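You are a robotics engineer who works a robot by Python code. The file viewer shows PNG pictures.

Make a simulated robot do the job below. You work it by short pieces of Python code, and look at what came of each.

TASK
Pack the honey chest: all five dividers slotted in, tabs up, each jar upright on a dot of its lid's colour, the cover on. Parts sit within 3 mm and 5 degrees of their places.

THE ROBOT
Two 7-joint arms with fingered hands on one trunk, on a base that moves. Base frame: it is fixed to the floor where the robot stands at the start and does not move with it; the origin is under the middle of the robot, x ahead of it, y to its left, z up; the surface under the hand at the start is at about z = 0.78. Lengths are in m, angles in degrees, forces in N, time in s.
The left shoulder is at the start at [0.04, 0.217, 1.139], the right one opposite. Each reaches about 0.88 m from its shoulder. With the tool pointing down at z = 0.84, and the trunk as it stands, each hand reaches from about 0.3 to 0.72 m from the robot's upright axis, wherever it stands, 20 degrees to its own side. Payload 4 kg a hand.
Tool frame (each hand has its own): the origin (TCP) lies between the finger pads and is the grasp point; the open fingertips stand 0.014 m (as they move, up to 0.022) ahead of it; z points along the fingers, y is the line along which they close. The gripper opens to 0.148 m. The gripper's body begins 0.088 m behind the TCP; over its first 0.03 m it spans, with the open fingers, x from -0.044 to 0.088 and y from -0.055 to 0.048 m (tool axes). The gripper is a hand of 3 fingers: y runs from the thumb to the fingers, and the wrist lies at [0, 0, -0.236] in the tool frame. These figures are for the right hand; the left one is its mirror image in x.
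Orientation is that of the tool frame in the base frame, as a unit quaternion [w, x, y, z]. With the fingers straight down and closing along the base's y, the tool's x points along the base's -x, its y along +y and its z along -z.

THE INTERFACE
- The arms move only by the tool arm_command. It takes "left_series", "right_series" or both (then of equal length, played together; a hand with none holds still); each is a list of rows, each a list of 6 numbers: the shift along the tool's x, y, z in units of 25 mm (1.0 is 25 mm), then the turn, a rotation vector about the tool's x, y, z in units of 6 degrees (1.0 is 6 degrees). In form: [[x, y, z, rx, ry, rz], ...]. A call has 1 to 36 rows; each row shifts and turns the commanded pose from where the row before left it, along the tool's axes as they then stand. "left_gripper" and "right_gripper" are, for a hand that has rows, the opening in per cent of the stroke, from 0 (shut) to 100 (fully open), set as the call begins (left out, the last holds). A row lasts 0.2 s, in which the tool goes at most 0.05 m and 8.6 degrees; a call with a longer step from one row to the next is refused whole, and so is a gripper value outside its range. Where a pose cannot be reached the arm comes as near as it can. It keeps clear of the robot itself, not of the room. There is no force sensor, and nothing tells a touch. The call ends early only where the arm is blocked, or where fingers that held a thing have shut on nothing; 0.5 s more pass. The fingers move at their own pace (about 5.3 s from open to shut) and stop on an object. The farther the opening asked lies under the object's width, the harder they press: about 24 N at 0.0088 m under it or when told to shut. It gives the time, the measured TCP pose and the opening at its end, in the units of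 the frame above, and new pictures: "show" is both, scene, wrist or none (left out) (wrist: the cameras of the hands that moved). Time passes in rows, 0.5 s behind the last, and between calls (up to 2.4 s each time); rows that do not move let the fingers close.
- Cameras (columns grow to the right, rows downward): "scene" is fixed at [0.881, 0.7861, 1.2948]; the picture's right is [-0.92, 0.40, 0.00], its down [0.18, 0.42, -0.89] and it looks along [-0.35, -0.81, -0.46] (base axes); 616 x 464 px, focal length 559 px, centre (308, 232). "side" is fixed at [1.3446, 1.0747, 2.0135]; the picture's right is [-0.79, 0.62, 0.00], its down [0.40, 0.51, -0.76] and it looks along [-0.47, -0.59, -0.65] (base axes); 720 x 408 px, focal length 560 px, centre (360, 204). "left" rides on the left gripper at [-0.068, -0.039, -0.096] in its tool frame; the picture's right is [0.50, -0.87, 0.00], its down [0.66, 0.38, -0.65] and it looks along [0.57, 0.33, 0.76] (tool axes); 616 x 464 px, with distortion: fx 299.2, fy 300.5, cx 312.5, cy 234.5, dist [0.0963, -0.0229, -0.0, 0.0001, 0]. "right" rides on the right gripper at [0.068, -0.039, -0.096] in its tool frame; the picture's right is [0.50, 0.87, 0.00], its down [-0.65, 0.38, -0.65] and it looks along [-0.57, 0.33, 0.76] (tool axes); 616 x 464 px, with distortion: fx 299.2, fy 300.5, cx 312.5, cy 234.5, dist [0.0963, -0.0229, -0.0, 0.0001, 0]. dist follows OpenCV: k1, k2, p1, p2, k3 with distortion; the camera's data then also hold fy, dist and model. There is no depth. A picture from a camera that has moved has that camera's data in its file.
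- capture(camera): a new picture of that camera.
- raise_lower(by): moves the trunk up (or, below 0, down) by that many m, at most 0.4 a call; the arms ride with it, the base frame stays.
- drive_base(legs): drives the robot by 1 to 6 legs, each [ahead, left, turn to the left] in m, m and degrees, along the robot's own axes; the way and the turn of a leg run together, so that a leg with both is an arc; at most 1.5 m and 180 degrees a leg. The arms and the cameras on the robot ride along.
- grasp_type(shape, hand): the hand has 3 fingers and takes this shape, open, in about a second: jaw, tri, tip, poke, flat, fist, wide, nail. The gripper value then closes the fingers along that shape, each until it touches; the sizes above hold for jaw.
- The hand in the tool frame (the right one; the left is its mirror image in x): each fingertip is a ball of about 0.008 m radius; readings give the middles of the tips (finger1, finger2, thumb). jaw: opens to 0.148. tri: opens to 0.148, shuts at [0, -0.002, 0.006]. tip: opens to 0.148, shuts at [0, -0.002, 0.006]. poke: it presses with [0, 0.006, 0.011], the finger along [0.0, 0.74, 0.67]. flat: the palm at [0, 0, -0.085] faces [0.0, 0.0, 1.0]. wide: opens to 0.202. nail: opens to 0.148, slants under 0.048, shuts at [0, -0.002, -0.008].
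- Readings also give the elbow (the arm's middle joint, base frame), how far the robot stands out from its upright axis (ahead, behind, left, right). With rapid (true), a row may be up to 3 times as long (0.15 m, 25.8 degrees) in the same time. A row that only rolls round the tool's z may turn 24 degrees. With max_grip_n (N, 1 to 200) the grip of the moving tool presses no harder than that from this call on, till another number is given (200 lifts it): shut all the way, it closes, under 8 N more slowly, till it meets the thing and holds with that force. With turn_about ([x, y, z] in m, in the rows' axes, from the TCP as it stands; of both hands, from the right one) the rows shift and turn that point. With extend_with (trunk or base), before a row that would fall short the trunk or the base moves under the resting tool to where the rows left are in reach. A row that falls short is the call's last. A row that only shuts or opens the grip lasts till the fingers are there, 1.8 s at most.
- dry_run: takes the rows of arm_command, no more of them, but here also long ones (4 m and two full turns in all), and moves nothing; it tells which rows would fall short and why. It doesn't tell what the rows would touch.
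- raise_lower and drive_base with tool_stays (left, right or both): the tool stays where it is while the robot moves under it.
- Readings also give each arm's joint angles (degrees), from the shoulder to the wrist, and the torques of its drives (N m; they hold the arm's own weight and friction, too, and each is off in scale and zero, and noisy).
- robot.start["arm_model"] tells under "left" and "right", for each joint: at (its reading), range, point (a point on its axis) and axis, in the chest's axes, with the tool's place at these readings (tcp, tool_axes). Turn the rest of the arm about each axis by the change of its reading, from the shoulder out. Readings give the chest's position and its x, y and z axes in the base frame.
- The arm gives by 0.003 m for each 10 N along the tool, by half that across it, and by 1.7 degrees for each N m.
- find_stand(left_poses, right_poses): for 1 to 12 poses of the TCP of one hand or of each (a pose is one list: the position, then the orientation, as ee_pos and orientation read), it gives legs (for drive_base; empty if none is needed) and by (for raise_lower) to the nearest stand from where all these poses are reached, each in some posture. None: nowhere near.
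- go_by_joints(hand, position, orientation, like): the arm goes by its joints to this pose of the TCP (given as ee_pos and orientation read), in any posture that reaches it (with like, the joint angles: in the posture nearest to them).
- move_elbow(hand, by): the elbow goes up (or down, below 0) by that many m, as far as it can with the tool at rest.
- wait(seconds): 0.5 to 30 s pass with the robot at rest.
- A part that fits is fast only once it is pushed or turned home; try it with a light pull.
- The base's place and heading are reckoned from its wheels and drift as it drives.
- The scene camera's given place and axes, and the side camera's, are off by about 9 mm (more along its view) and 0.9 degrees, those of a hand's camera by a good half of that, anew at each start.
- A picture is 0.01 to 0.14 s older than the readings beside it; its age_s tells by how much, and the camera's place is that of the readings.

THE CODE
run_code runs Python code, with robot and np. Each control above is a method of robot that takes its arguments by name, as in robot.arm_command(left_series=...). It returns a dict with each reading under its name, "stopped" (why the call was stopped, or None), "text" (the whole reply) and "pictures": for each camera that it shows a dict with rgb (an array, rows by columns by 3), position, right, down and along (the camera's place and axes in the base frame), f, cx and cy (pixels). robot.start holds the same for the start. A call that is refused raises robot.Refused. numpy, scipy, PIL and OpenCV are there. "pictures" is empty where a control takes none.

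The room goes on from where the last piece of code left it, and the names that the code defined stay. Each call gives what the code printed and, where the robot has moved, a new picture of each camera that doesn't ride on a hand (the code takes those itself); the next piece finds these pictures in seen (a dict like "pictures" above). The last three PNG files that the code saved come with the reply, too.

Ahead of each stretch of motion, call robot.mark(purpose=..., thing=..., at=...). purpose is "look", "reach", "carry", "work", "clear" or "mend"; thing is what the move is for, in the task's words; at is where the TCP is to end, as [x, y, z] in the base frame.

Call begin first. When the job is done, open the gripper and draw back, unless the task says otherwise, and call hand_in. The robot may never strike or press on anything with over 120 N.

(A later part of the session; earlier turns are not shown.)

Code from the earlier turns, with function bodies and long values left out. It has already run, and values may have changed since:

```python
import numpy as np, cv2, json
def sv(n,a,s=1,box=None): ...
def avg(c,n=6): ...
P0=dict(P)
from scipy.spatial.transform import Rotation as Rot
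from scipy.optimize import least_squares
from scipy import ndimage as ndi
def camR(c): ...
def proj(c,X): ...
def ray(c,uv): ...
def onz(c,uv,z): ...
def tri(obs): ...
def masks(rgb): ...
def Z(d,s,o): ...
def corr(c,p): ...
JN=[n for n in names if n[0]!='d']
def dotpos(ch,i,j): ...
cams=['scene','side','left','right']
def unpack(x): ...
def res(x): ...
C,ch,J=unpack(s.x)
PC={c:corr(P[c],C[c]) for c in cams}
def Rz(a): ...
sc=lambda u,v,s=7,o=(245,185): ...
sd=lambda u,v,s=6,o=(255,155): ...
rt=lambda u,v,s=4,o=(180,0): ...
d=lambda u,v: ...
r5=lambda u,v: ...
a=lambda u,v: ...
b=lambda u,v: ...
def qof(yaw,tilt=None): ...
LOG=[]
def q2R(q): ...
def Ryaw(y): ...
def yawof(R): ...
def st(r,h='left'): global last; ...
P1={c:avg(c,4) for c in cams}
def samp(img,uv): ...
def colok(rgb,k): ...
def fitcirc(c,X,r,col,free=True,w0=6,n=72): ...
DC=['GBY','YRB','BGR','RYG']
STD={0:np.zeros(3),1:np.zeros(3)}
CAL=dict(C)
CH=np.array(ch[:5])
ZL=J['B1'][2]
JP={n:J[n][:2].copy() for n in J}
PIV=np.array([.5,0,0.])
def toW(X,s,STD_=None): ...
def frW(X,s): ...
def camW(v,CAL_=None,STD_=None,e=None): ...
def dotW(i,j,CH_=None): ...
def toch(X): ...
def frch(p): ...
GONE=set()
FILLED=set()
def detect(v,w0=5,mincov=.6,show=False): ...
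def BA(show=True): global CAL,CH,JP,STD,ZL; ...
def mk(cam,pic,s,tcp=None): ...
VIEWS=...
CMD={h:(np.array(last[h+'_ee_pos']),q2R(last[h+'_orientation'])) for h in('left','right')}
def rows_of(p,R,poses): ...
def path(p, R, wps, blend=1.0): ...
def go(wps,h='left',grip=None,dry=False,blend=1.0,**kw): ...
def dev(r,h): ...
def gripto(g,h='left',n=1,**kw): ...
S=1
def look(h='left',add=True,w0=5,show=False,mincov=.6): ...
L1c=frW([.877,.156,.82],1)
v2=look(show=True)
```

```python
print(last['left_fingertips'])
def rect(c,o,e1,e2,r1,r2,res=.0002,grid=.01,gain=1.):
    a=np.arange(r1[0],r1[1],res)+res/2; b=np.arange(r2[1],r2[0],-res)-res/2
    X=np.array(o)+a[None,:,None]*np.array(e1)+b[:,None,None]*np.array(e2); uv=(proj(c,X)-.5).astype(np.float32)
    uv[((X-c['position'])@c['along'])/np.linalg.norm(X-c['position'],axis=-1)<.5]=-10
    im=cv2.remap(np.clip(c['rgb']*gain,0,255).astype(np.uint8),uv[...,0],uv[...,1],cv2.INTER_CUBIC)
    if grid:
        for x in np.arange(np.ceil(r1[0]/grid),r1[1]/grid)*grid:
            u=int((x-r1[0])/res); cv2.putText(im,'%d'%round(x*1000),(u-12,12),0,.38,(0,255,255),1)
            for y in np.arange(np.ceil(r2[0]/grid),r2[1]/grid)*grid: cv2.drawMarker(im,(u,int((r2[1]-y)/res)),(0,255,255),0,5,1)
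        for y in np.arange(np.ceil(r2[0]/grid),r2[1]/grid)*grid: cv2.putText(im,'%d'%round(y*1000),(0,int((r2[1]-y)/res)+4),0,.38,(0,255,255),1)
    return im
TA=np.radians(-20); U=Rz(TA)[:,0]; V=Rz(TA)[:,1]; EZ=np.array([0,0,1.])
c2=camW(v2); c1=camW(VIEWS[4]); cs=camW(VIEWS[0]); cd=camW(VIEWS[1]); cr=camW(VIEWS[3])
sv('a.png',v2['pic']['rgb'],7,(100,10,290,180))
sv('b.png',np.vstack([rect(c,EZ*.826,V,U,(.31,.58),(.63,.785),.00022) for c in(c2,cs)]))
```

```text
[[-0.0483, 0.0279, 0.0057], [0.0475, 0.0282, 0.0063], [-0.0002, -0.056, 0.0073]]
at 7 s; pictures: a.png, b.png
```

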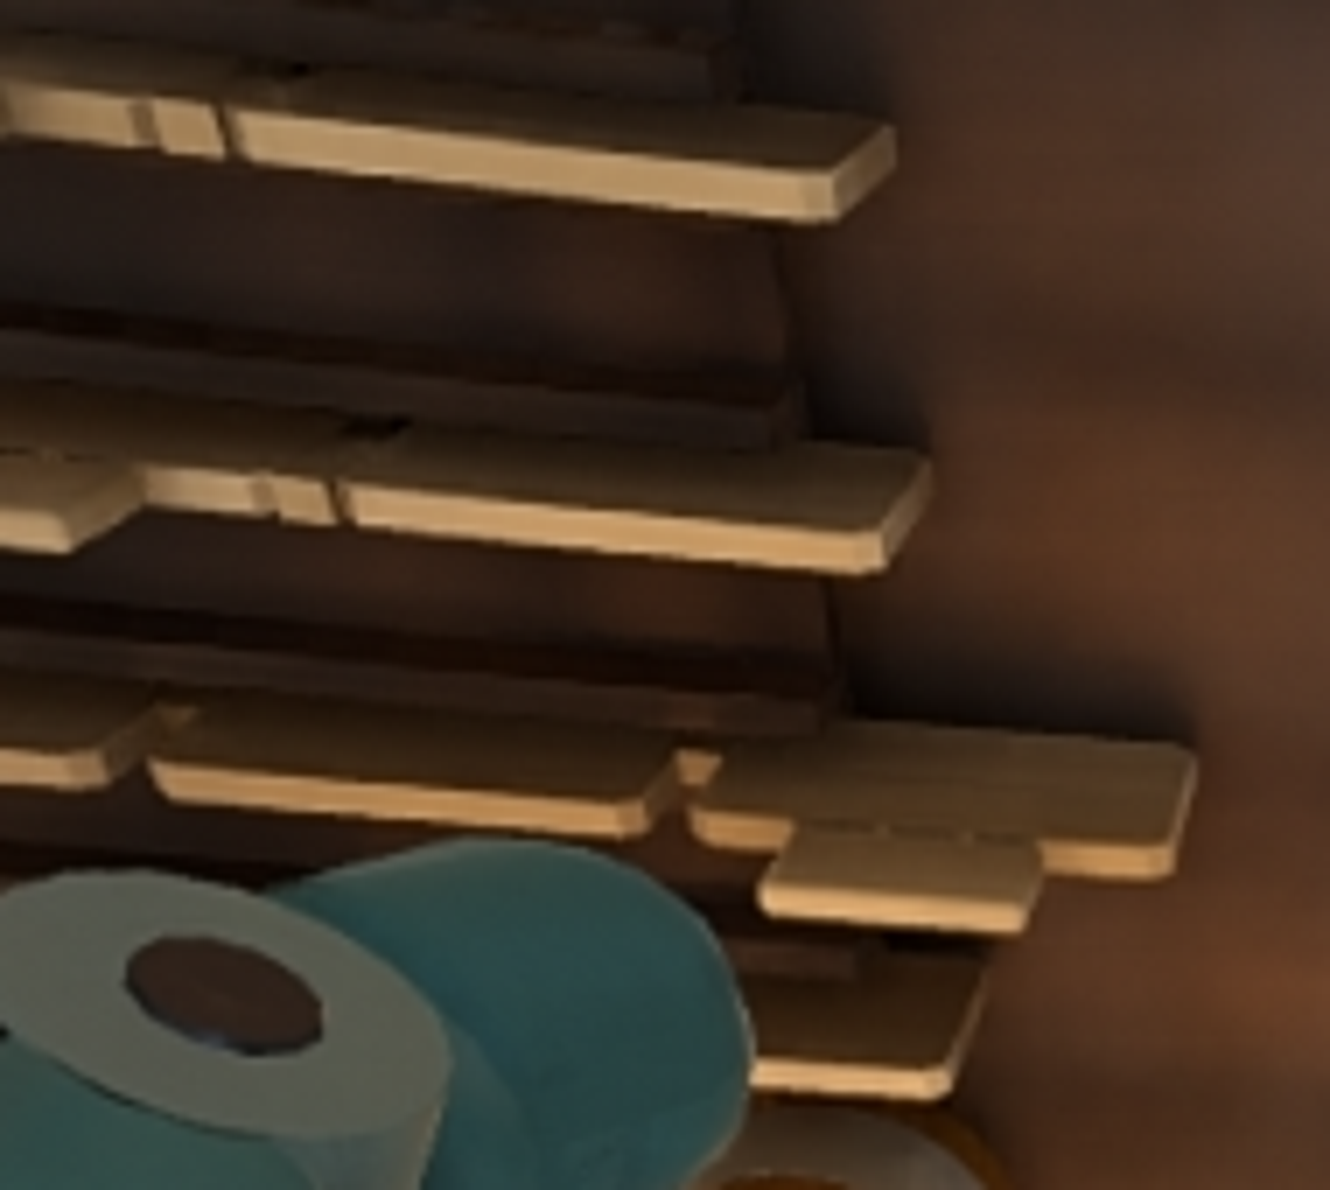

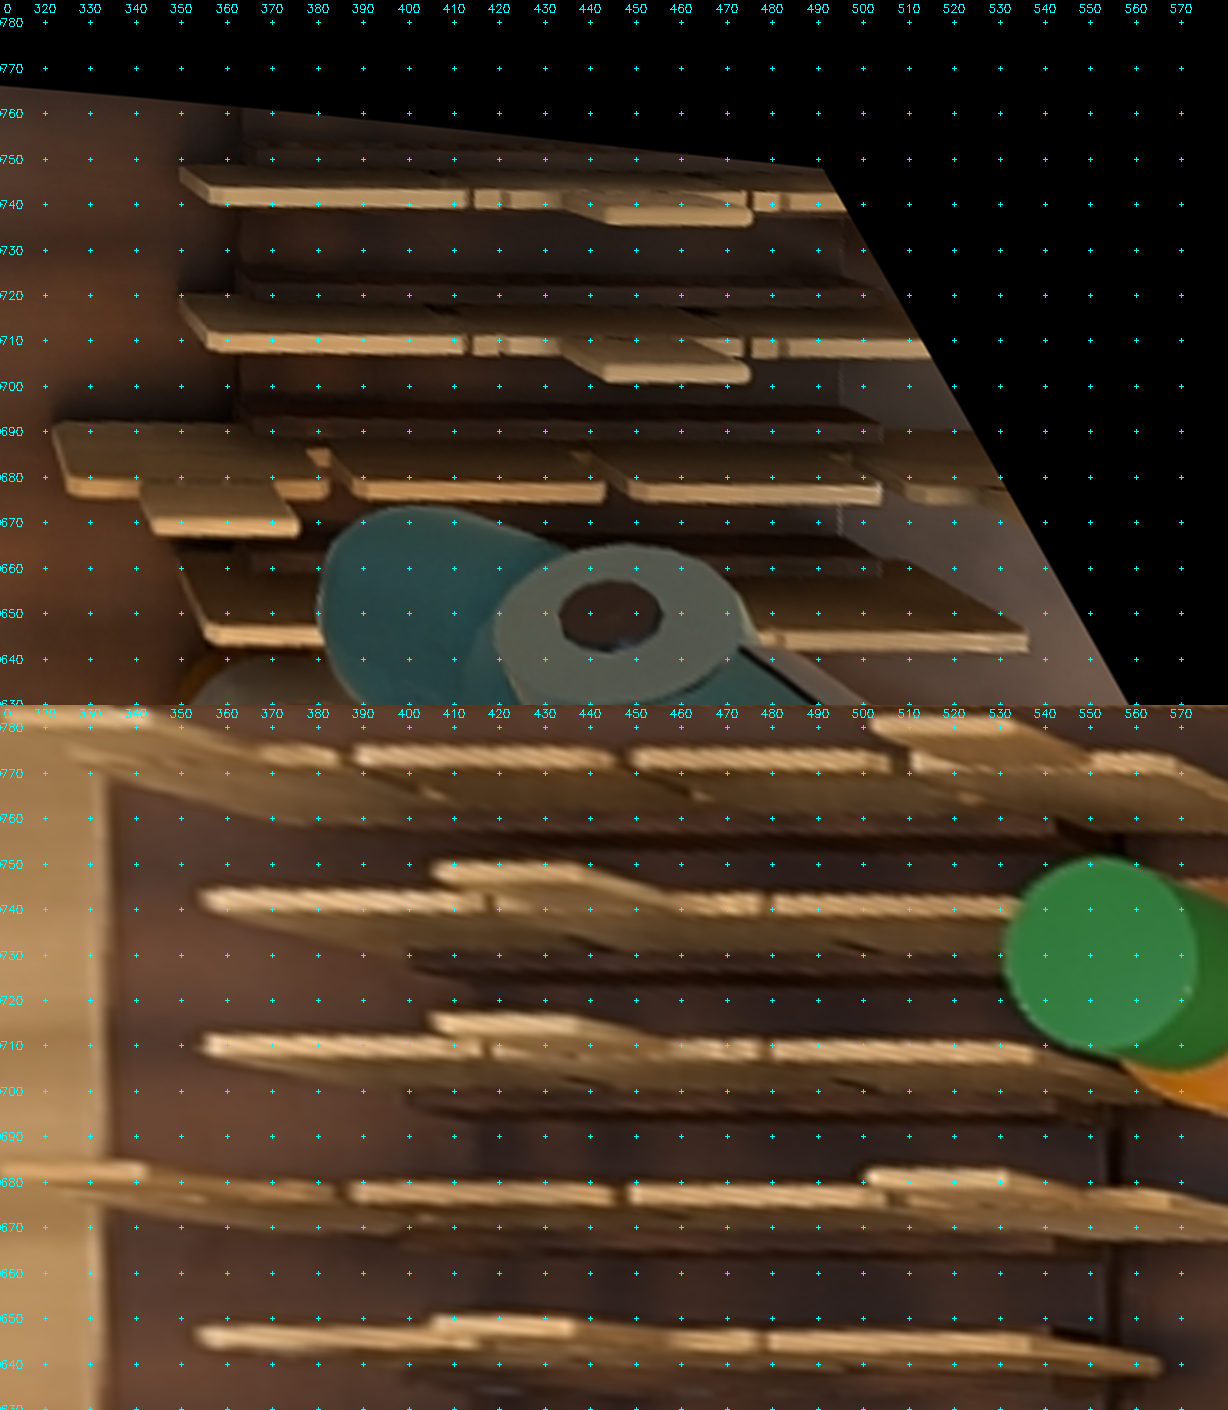

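```python
RA=np.radians(-19.4); RU=Rz(RA)[:,0]; RV=Rz(RA)[:,1]; RC=.709*U+.446*V
sv('a.png',np.vstack([rect(c2,RC+RU*(-.032+.002),RV,EZ,(-.13,.13),(.78,.86),.0002,gain=1.5),rect(cr,RC+RU*(-.032-.002),RV,EZ,(-.13,.13),(.78,.86),.0002,gain=1.3),rect(cr,RC+RU*(-.064-.002),RV,EZ,(-.13,.13),(.78,.86),.0002,gain=1.3)]))
CX=Rz(CH[3])[:,0]; CY=Rz(CH[3])[:,1]
sv('b.png',rect(c1,frch([0,0,.8245]),CY,-CX,(-.14,.14),(-.11,.11),.0002,gain=1.3))
sv('c.png',np.vstack([rect(c2,frch([-.0915,0,0]),CY,EZ,(-.14,.14),(.775,.85),.0002,gain=1.7),rect(c2,frch([.0995,0,0]),CY,EZ,(-.14,.14),(.775,.85),.0002,gain=1.7),rect(c1,frch([0,.122,0]),CX,EZ,(-.14,.14),(.775,.85),.0002,gain=1.7)]))
```

```text
at 7 s; pictures: a.png, b.png, c.png
```

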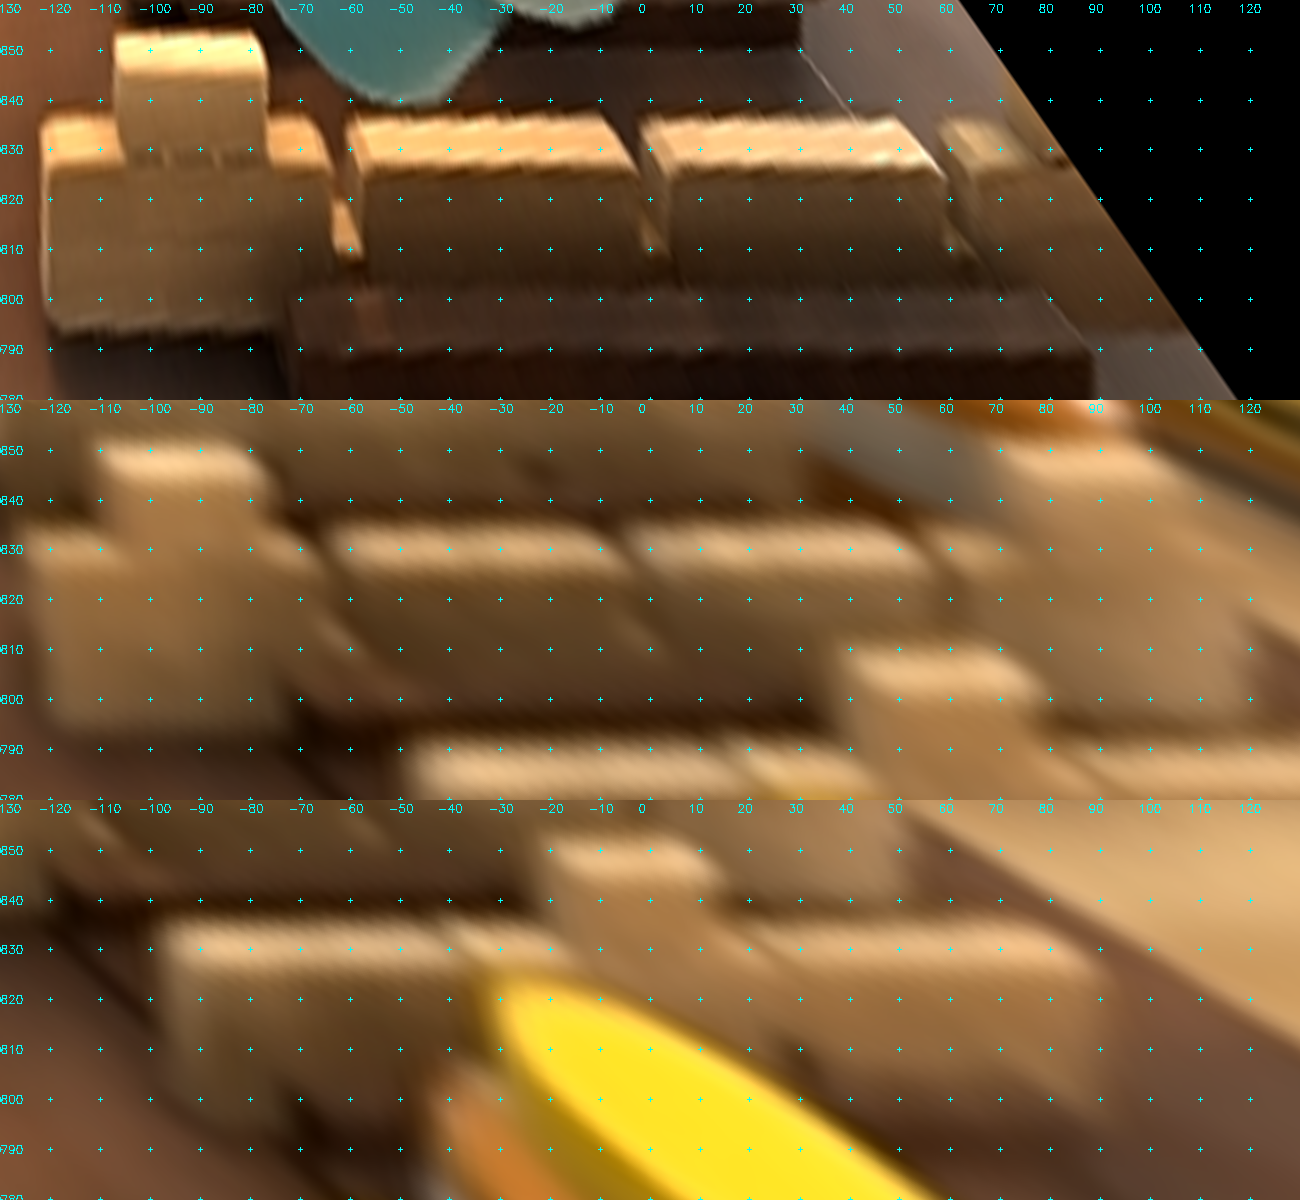

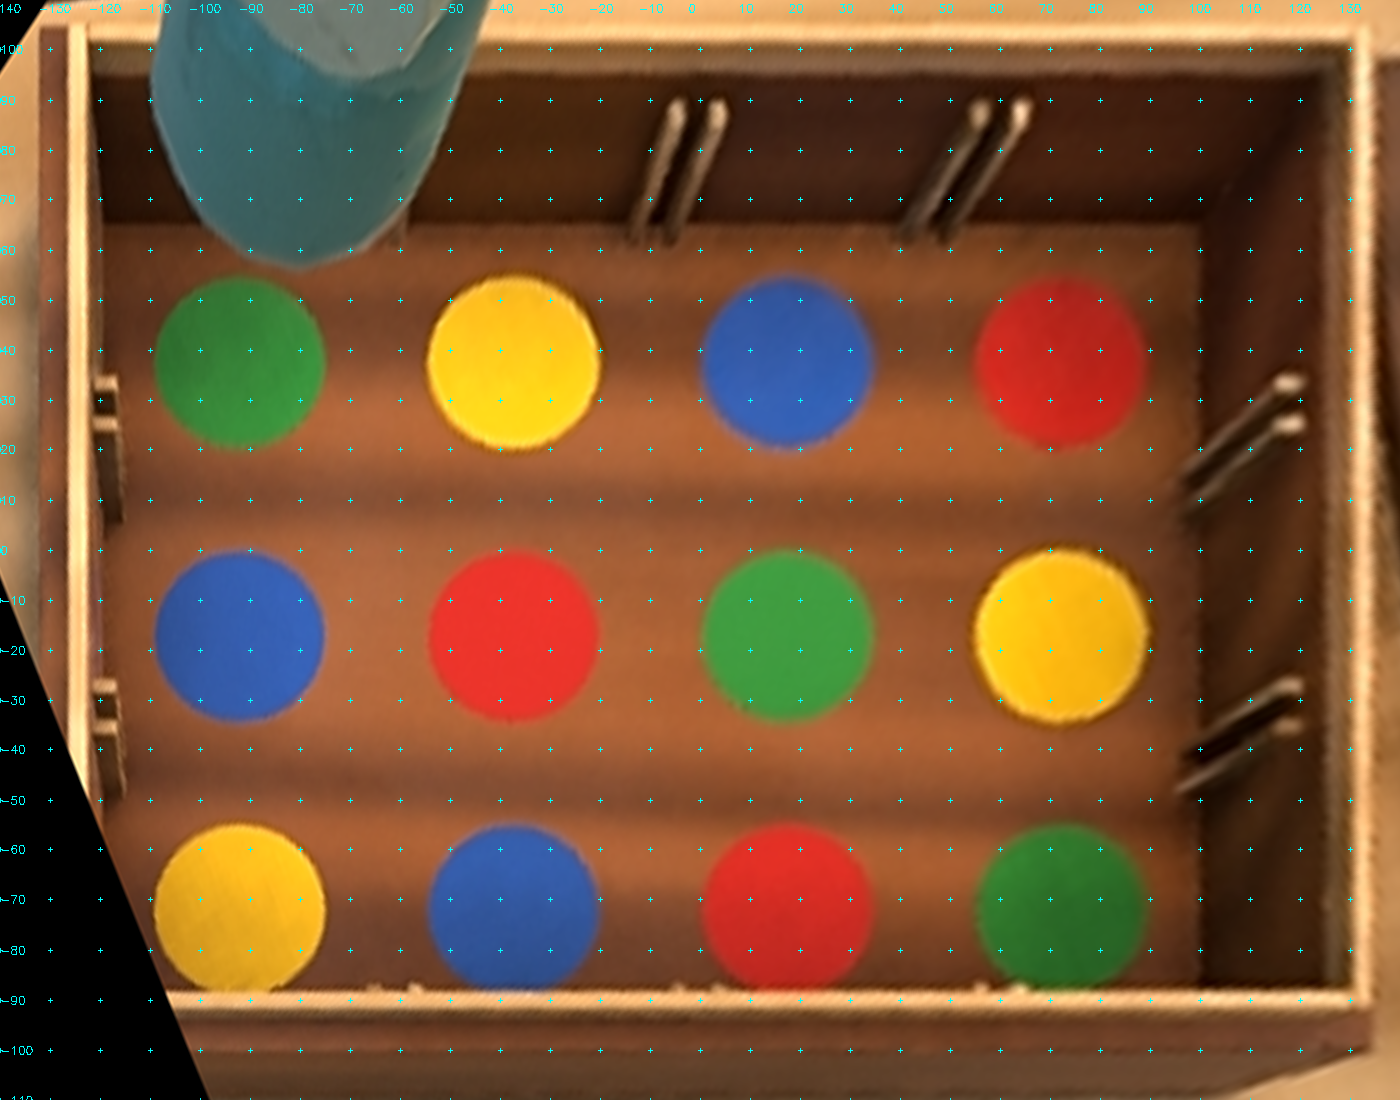

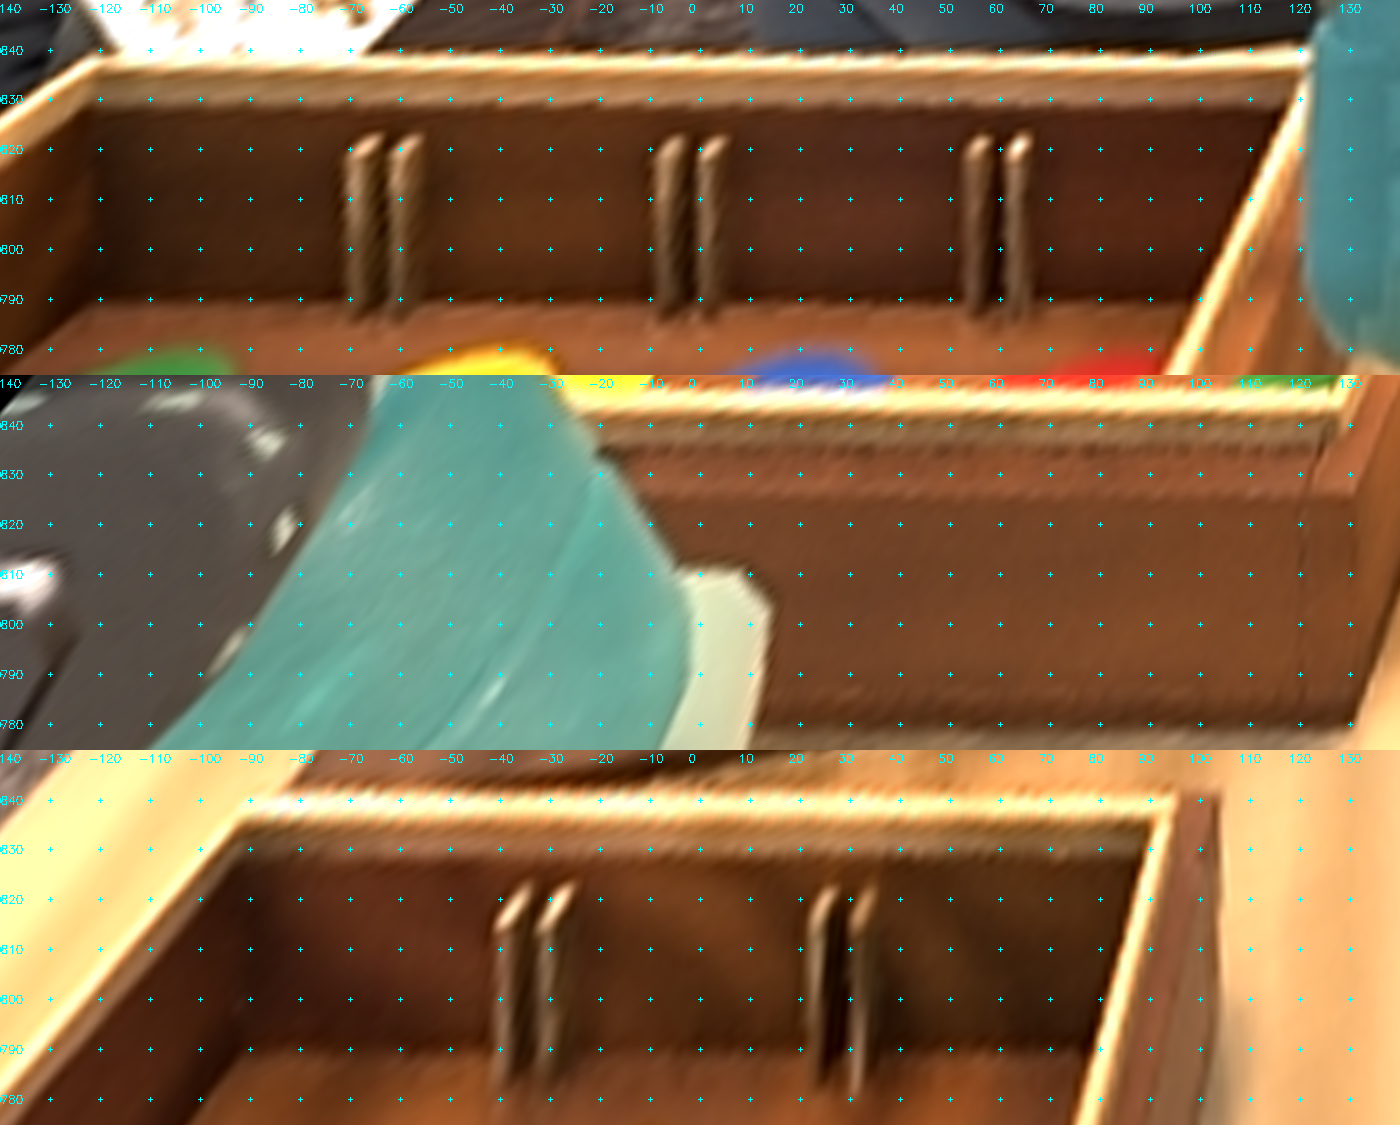

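```python
def poseR(pW,yawW): return frW(pW,S),Ryaw(yawW-np.degrees(STD[S][2]))
pL1=RC+RU*(.064-.0033)
p,R=poseR(pL1+EZ*.872,70.6)
go([(p+[0,0,.03],R,.025),(p,R,.015)],grip=15)
v3=look(show=True); BA(); print(last['left_fingertips'])
sv('a.png',v3['pic']['rgb'],2)
sv('b.png',avg('scene',3)['rgb'],4,(0,180,250,464))
```

```text
left t 10.1 pos [0.8743 0.1681 0.8727] ypr [71.45  0.32 -0.05] w 0.0213 q [91.3, 84.0, -97.4, 66.4, -118.6, 101.3, -3.2] stopped None
   meas-cmd mm [-1.9  2.   0.7] deg [-0.32  0.05 -0.04] tq [8.52, -0.69, 6.99, -1.33, -0.29, -0.14, 0.22] chest [0.0978, 0.1972, 1.1391]
0 0 [1.3447 1.9329] 18.56 0.93
0 1 [2.1043 1.3878] 18.93 0.64
1 0 [1.3185 1.45  ] 19.1 0.96
1 1 [1.2498 1.4121] 18.82 0.97
Y1 [0.7204 1.5467] 19.98 0.9
Y3 [0.8023 1.271 ] 20.07 0.62
left cal [-2.2873 -1.2842 -0.4178 -1.0076 -0.7464 -7.0213] +- [0.8819 1.5459 1.6405 1.1128 1.9361 2.0581]
CH [ 0.4856 -0.0686  0.7889 -0.5004  0.061 ] ZL 0.8543871776461252 sig z 2.3177077122221457 {0: array([0., 0., 0.]), 1: array([-0.0024, -0.0037, -0.0167])}
scene 0 18 0.08 [0. 0. 0. 0. 0. 0.]
side 0 17 0.11 [0. 0. 0. 0. 0. 0.]
left 0 4 0.05 [-0.   0.1  0.1  0.2  0.  -0.1]
right 0 22 0.08 [ 0.  -0.  -0.   0.1 -0.6  0.1]
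left 1 18 0.07 [-0.2 -0.  -0.2 -0.1  0.5  0.7]
left 1 14 0.06 [ 0.2  0.2  0.1  0.6 -0.3 -0. ]
left 1 6 0.15 [-0.  -0.2  0.  -0.1  0.3 -0.2]
[[-0.0159, 0.0096, 0.006], [0.0154, 0.0088, 0.005], [0.0, -0.0188, 0.007]]
at 10 s; pictures: scene, side, a.png, b.png
```

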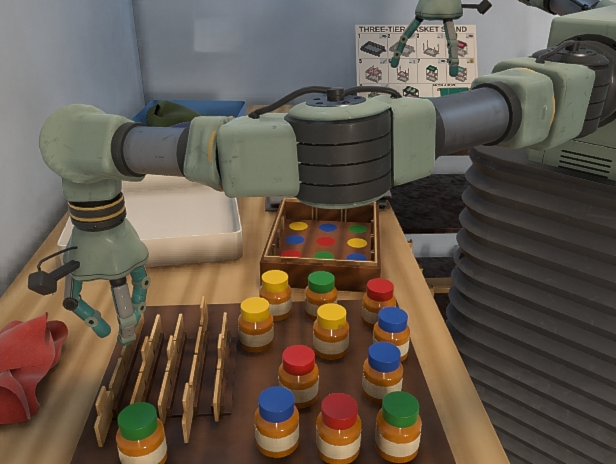

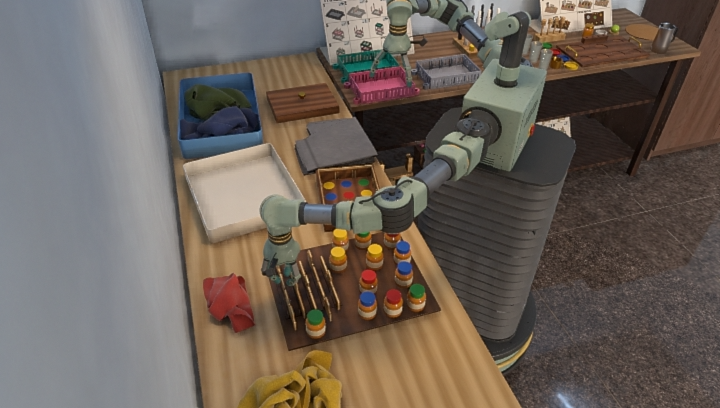

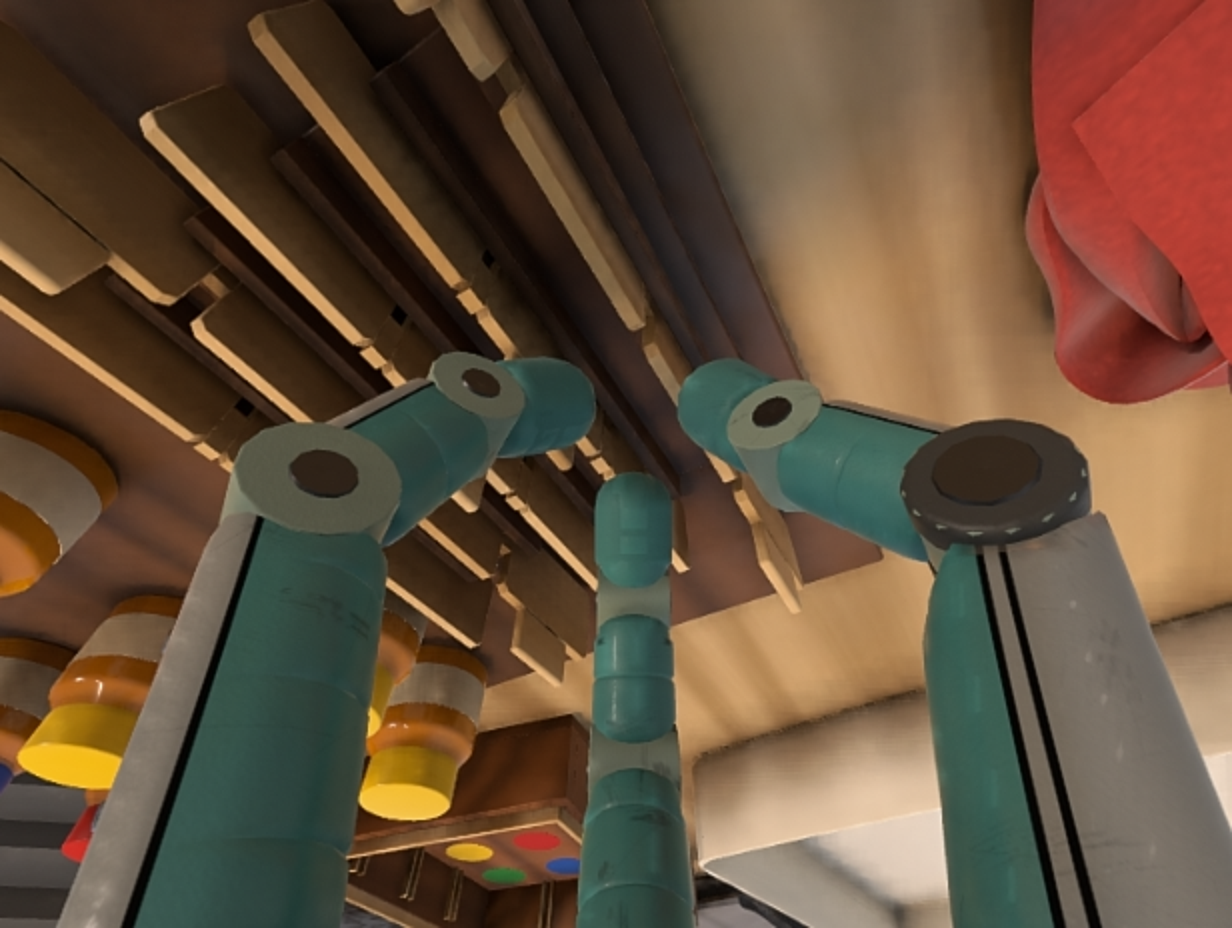

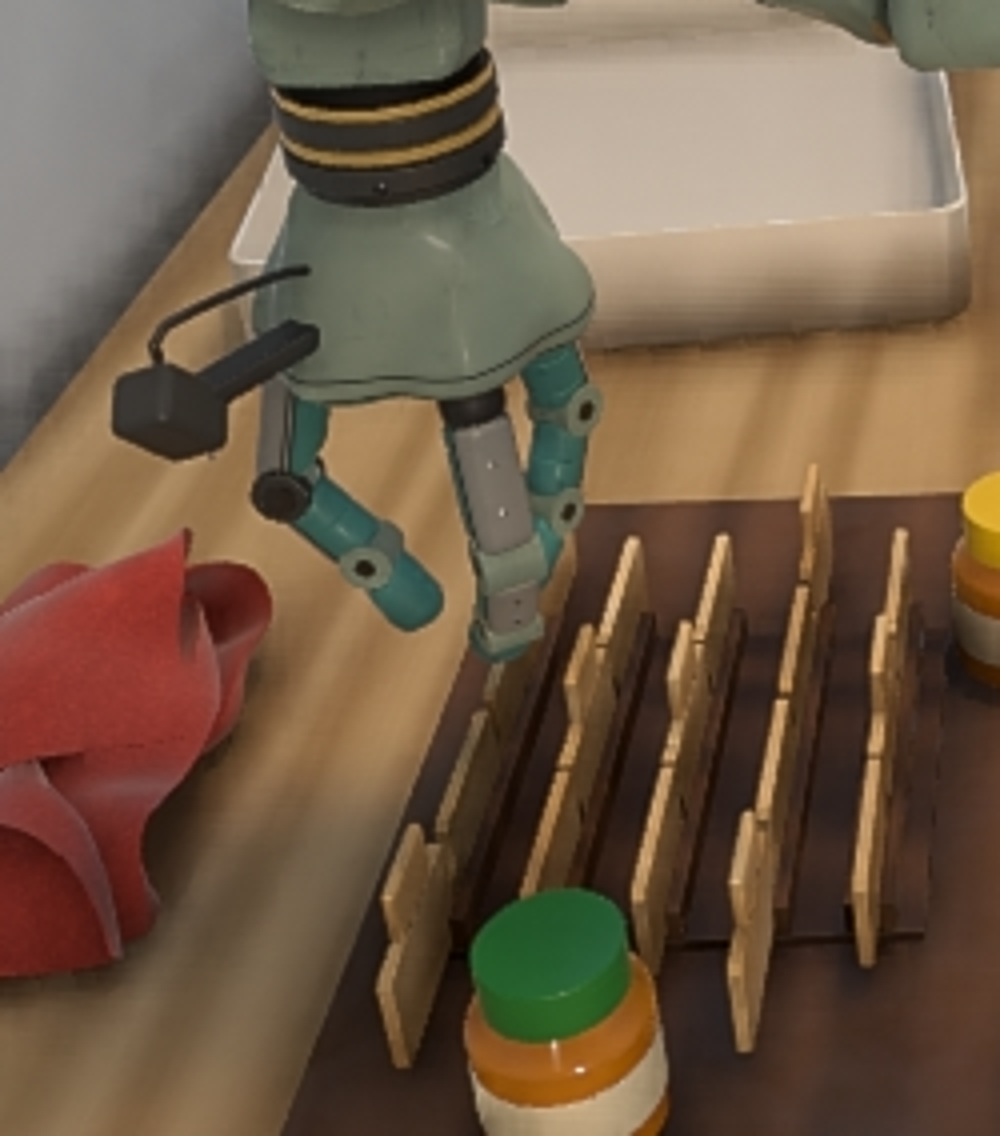

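```python
CAM0={'left':(np.array([-.068,-.039,-.096]),None),'right':(np.array([.068,-.039,-.096]),None)}
def mount(h):
    vs=[v for v in VIEWS if v['cam']==h]; Ps=[];Rs=[]
    for v in vs:
        r=v.get('r') or (robot.start if v['s']==0 else LOG[0]); R=q2R(r[h+'_orientation'])
        Ps.append(R.inv().apply(v['pic']['position']-r[h+'_ee_pos'])); Rs.append(R.inv()*Rot.from_matrix(camR(v['pic']).T))
    return np.mean(Ps,0),Rot.concatenate(Rs).mean(),np.std(Ps,0)
MT={h:mount(h) for h in('left','right')}; print(MT['left'][0],MT['left'][1].as_matrix().T,MT['left'][2])
def camT(v):
    h=v['cam']; c=dict(v['pic']); c['position']=MT[h][0]; c['right'],c['down'],c['along']=MT[h][1].as_matrix().T; return corr(c,CAL[h])
def toolW(v):
    w,t=camW(v),camT(v); R=camR(w).T@camR(t); return w['position']-R@t['position'],Rot.from_matrix(R)
ct=camT(v3)
f1=np.array([-np.cos(np.pi/6),.5,0]); f3=np.array([0,-1.,0])
sv('a.png',np.hstack([rect(ct,[0,0,0],f,-EZ,(-.005,.075),(-.02,.07),.00013) for f in(f1,f3)]))
sv('b.png',np.hstack([rect(camT(v2),[0,0,0],f,-EZ,(.02,.10),(-.02,.07),.00013) for f in(f1,f3)]))
sv('c.png',np.vstack([rect(camW(v),RC+EZ*.826,RV,RU,(-.135,.135),(-.075,.08),.00022) for v in(v3,v2)]))
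```

```text
[-0.0684 -0.0401 -0.0945] [[ 0.5006 -0.8657 -0.    ]
 [ 0.6552  0.3788 -0.6536]
 [ 0.5659  0.3272  0.7568]] [0.0006 0.001  0.0004]
at 10 s; pictures: a.png, b.png, c.png
```

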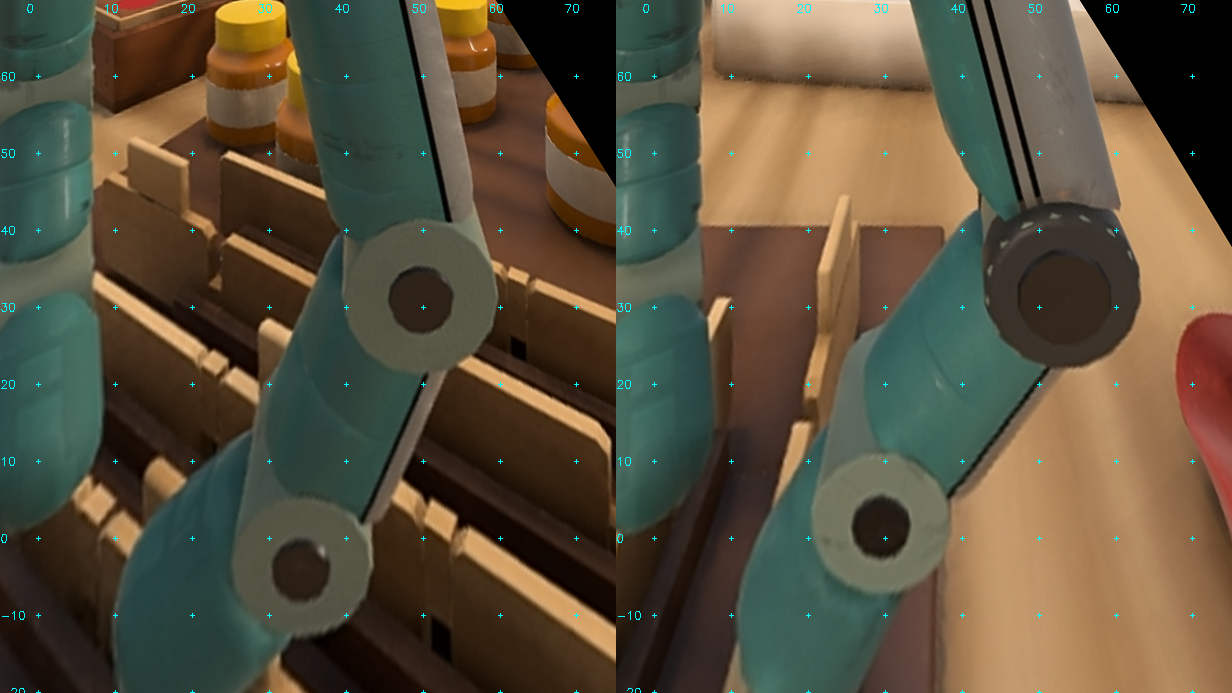

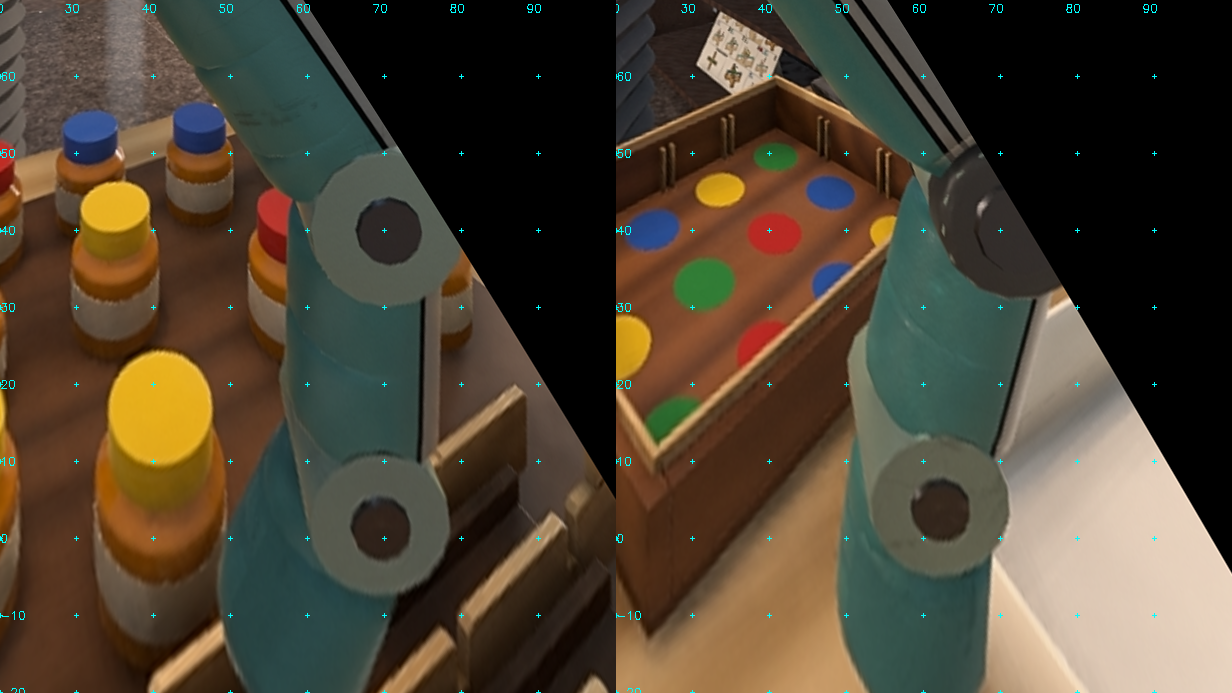

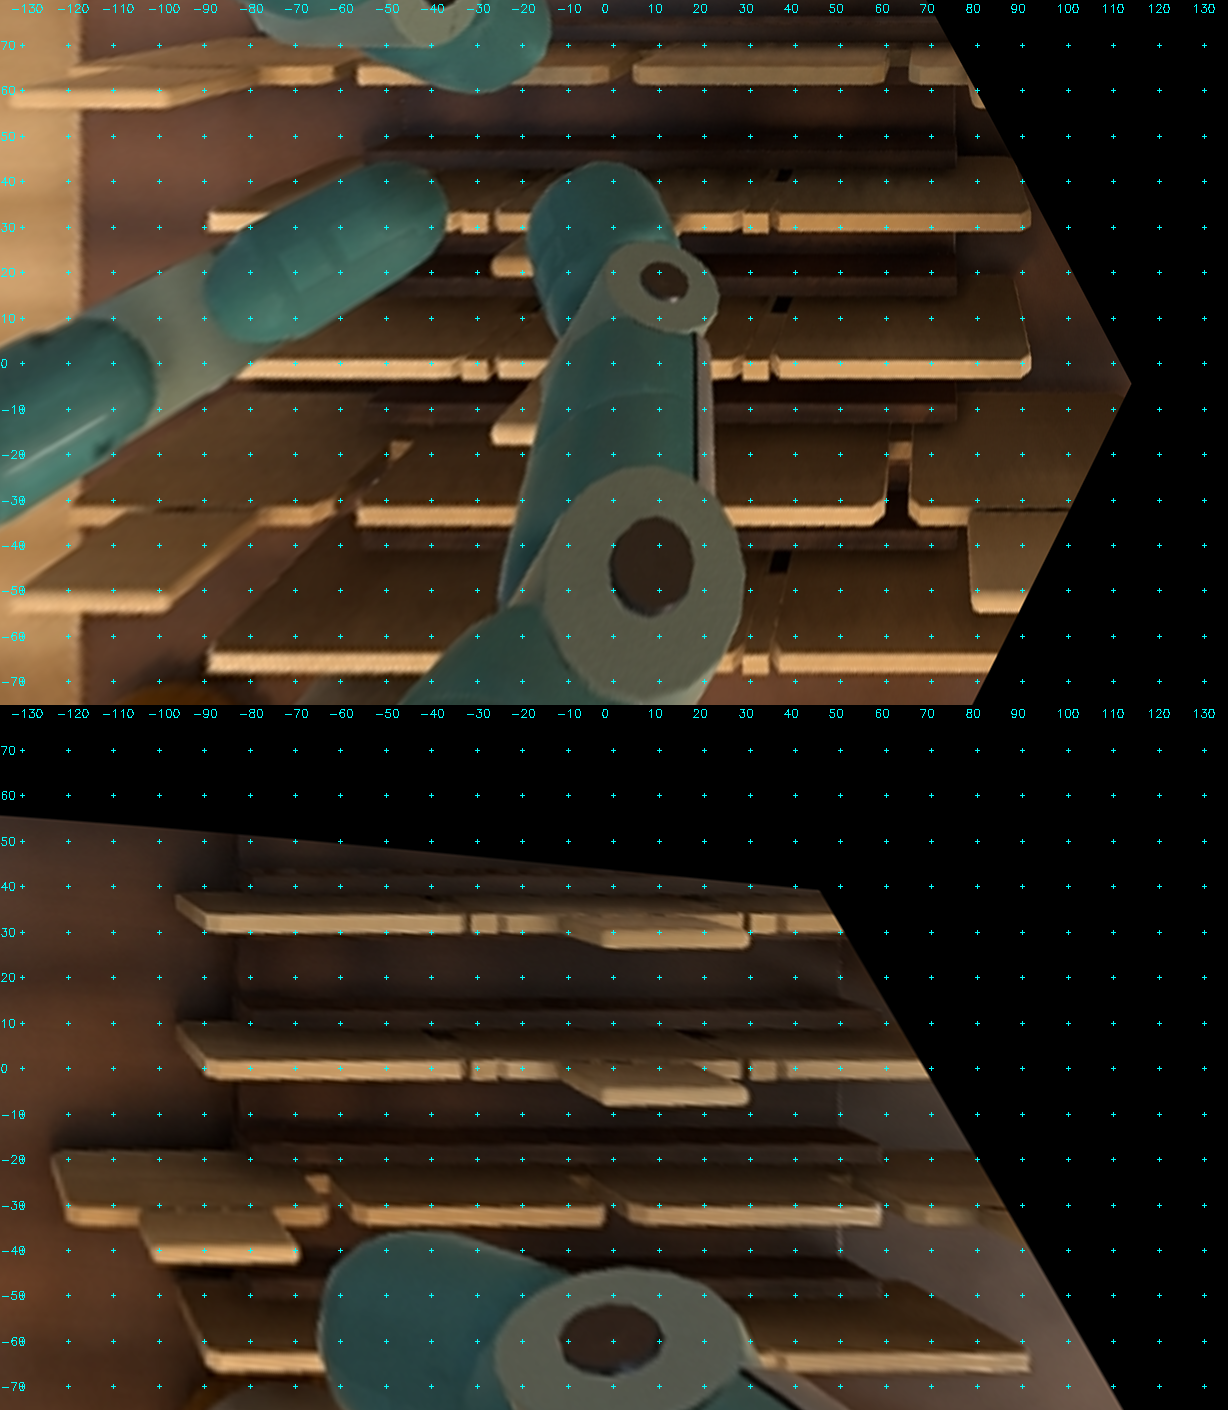

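```python
r=robot.capture(camera='left'); print(r['text']); print([k for k in r])
al=np.array([np.cos(np.pi/6),.5,0]); print(MT['left'][1].as_matrix().T)
for v in VIEWS:
    if v['cam']!='left': continue
    R=Rot.from_matrix(camR(v['pic']).T)*MT['left'][1].inv(); t=v['pic']['position']-R.apply([-.068,-.039,-.096])
    print('camTCP',t,'-read',(t-v['tcp'])*1000,'-cmd',(t-v['cmd'][0])*1000 if 'cmd' in v else '',yawof(R))
AM=robot.start['arm_model']
def fk(h,q):
    m=AM[h]; p=np.array(m['tcp']); R=Rot.from_matrix(np.array(m['tool_axes']).T)
    for k in range(6,-1,-1):
        a=np.array(m['axis'][k]); Q=Rot.from_rotvec(a/np.linalg.norm(a)*np.radians(q[k]-m['at'][k])); o=np.array(m['point'][k]); p=o+Q.apply(p-o); R=Q*R
    return p,R
for r in [robot.start]+LOG:
    p,R=fk('left',r['left_joint angles']); print((r['chest position']+p@np.array(r['chest axes'])-r['left_ee_pos'])*1000,r['robot x, y, heading'],r['chest axes'][2])
```

```text
taken
['stopped', 'text', 'taken', 'pictures']
[[ 0.5006 -0.8657 -0.    ]
 [ 0.6552  0.3788 -0.6536]
 [ 0.5659  0.3272  0.7568]]
camTCP [0.5346 0.3032 1.0419] -read [ 0.5346 -1.8261 -2.1827] -cmd  [-0.0198  0.0472  0.0898]
camTCP [ 0.5989 -0.1514  1.043 ] -read [ 1.1759 -0.85   -1.4466] -cmd  [-64.5669   0.1138   0.0267]
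camTCP [0.7641 0.0339 0.9851] -read [ 0.7672 -1.3404 -1.1198] -cmd [-0.9328 -1.1404  0.0802] [14.9233  0.2811  0.0667]
camTCP [0.8757 0.167  0.8715] -read [ 1.3564 -1.1398 -1.2057] -cmd [-0.5502  0.8284 -0.5057] [71.523   0.3627 -0.056 ]
[-2.5293 -1.795   2.8542] [-0.0018, 0.0032, -0.0] [0.0047, 0.0006, 1.0]
[-2.2489  3.102   3.4585] [0.0913, 0.2021, -64.6] [0.002, -0.0043, 1.0]
[-1.032   2.7713  3.8158] [0.0913, 0.2021, -64.6] [0.003, -0.003, 1.0]
[-0.7469  1.6435  3.2446] [0.0913, 0.2021, -64.6] [0.0032, -0.0025, 1.0]
at 10 s; pictures: none, as the robot has not moved
```

```python
def fingerpts(r):
    out=[]
    for d,thumb in(([-.866,.5],0),([.866,.5],0),([0,-1],1)):
        k=(r-.0185)/.0375; a1=np.radians((30-21*k) if thumb else (48-20*k)); a2=np.radians((37-22*k) if thumb else (23-21*k))
        p0=np.array([r,.007 if thumb else .006]); p1=p0+(.0237 if thumb else .0217)*np.array([np.sin(a1),-np.cos(a1)]); p2=p1+.034*np.array([np.sin(a2),-np.cos(a2)])
        q=np.vstack([np.linspace(p0,p1,12),np.linspace(p1,p2,12)]); out.append(np.c_[q[:,:1]*np.array(d),q[:,1]])
    return np.array(out)
def dbox(p,lo,hi): return np.linalg.norm(np.maximum(np.maximum(np.array(lo)-p,p-np.array(hi)),0),axis=-1)
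for off in[0,.02,.025,.03,.04,.045,.061]:
  for dep in[.005,.008]:
    F=fingerpts(.0185); q=np.stack([F[...,0]+off,np.abs(F[...,1]+.0033),.826-dep+.006-F[...,2]],-1)
    d=np.minimum(dbox(q,[-.091,.030,.79],[.091,.034,.826]),dbox(q,[-.015,.030,.79],[.015,.034,.845]))-.008
    print(off,dep,np.round(d.min(1)*1000,1))
MT={h:(np.array([s*.0682,-.0394,-.096]),Rot.from_matrix(np.array([[.5,s*.866,0],[-s*.6552,.3783,-.6539],[-s*.5663,.327,.7566]]).T)) for h,s in(('left',-1),('right',1))}
p,R=toolW(v3); print(p,yawof(R),(p-RC)@RV,(p-RC)@RU)
```

```text
0 0.005 [ 4.8  4.8 -7.5]
0 0.008 [ 3.4  3.4 -8. ]
0.02 0.005 [-0.8  4.8 -3. ]
0.02 0.008 [-1.4  3.4 -3. ]
0.025 0.005 [-0.8  4.8  1.8]
0.025 0.008 [-1.4  3.4  0.3]
0.03 0.005 [-0.8  4.8  1.8]
0.03 0.008 [-1.4  3.4  0.3]
0.04 0.005 [-0.8  4.8  1.8]
0.04 0.008 [-1.4  3.4  0.3]
0.045 0.005 [-0.8  4.8  1.8]
0.045 0.008 [-1.4  3.4  0.3]
0.061 0.005 [4.8 4.8 1.8]
0.061 0.008 [3.4 3.4 0.3]
[0.8755 0.1568 0.8715] [70.5239  0.3582 -0.0523] 0.00014940325105929257 0.06008433643424496
at 10 s; pictures: none, as the robot has not moved
```

```python
def readW(r,h): return toW(r[h+'_ee_pos'],S),Rot.from_euler('z',STD[S][2])*q2R(r[h+'_orientation'])
def dev(r,h):
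    p,R=readW(r,h); print('   meas-cmd mm',np.round((p-CMD[h][0])*1000,1),'deg',np.round(np.degrees((R*CMD[h][1].inv()).as_rotvec()),2),'tq',r[h+'_joint torques'],'chest',r['chest position'],'tips',r[h+'_fingertips'])
def sync(v): 
    p,R=toolW(v); h=v['cam']; print('   sync mm',np.round((p-CMD[h][0])*1000,1),'deg',np.round(np.degrees((R*CMD[h][1].inv()).as_rotvec()),2)); CMD[h]=(p,R)
def mark(pu,th,pW): robot.mark(purpose=pu,thing=th,at=[round(float(x),4) for x in frW(pW,S)])
sync(v3)
g=RC+RV*.0023+RU*.0604+EZ*.824
mark('reach','long divider',g)
go([(g,Ryaw(70.6),.015)])
v4=look(add=False); sync_=toolW(v4); print(sync_[0]-g)
sv('a.png',v4['pic']['rgb'],2)
sv('c.png',rect(camT(v4),[0,0,-.002],[-1,0,0],[0,-1,0],(-.135,.135),(-.075,.03),.00022))
```

```text
sync mm [-0.7 -9.3 -0.5] deg [-0.36  0.07 -0.96]
left t 11.7 pos [0.876  0.1696 0.8257] ypr [71.45 -0.16  0.03] w 0.0213 q [83.8, 82.5, -98.5, 64.3, -111.6, 91.3, 0.1] stopped None
   meas-cmd mm [-0.1  0.9  1.7] deg [ 0.16 -0.03 -0.11] tq [7.88, 1.35, 6.28, -2.23, -0.17, -0.23, 0.22] chest [0.0979, 0.1971, 1.1391] tips [[-0.0159, 0.0096, 0.006], [0.0154, 0.0088, 0.005], [0.0, -0.0188, 0.007]]
[0.0002 0.0003 0.0001]
at 12 s; pictures: scene, side, a.png, c.png
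```

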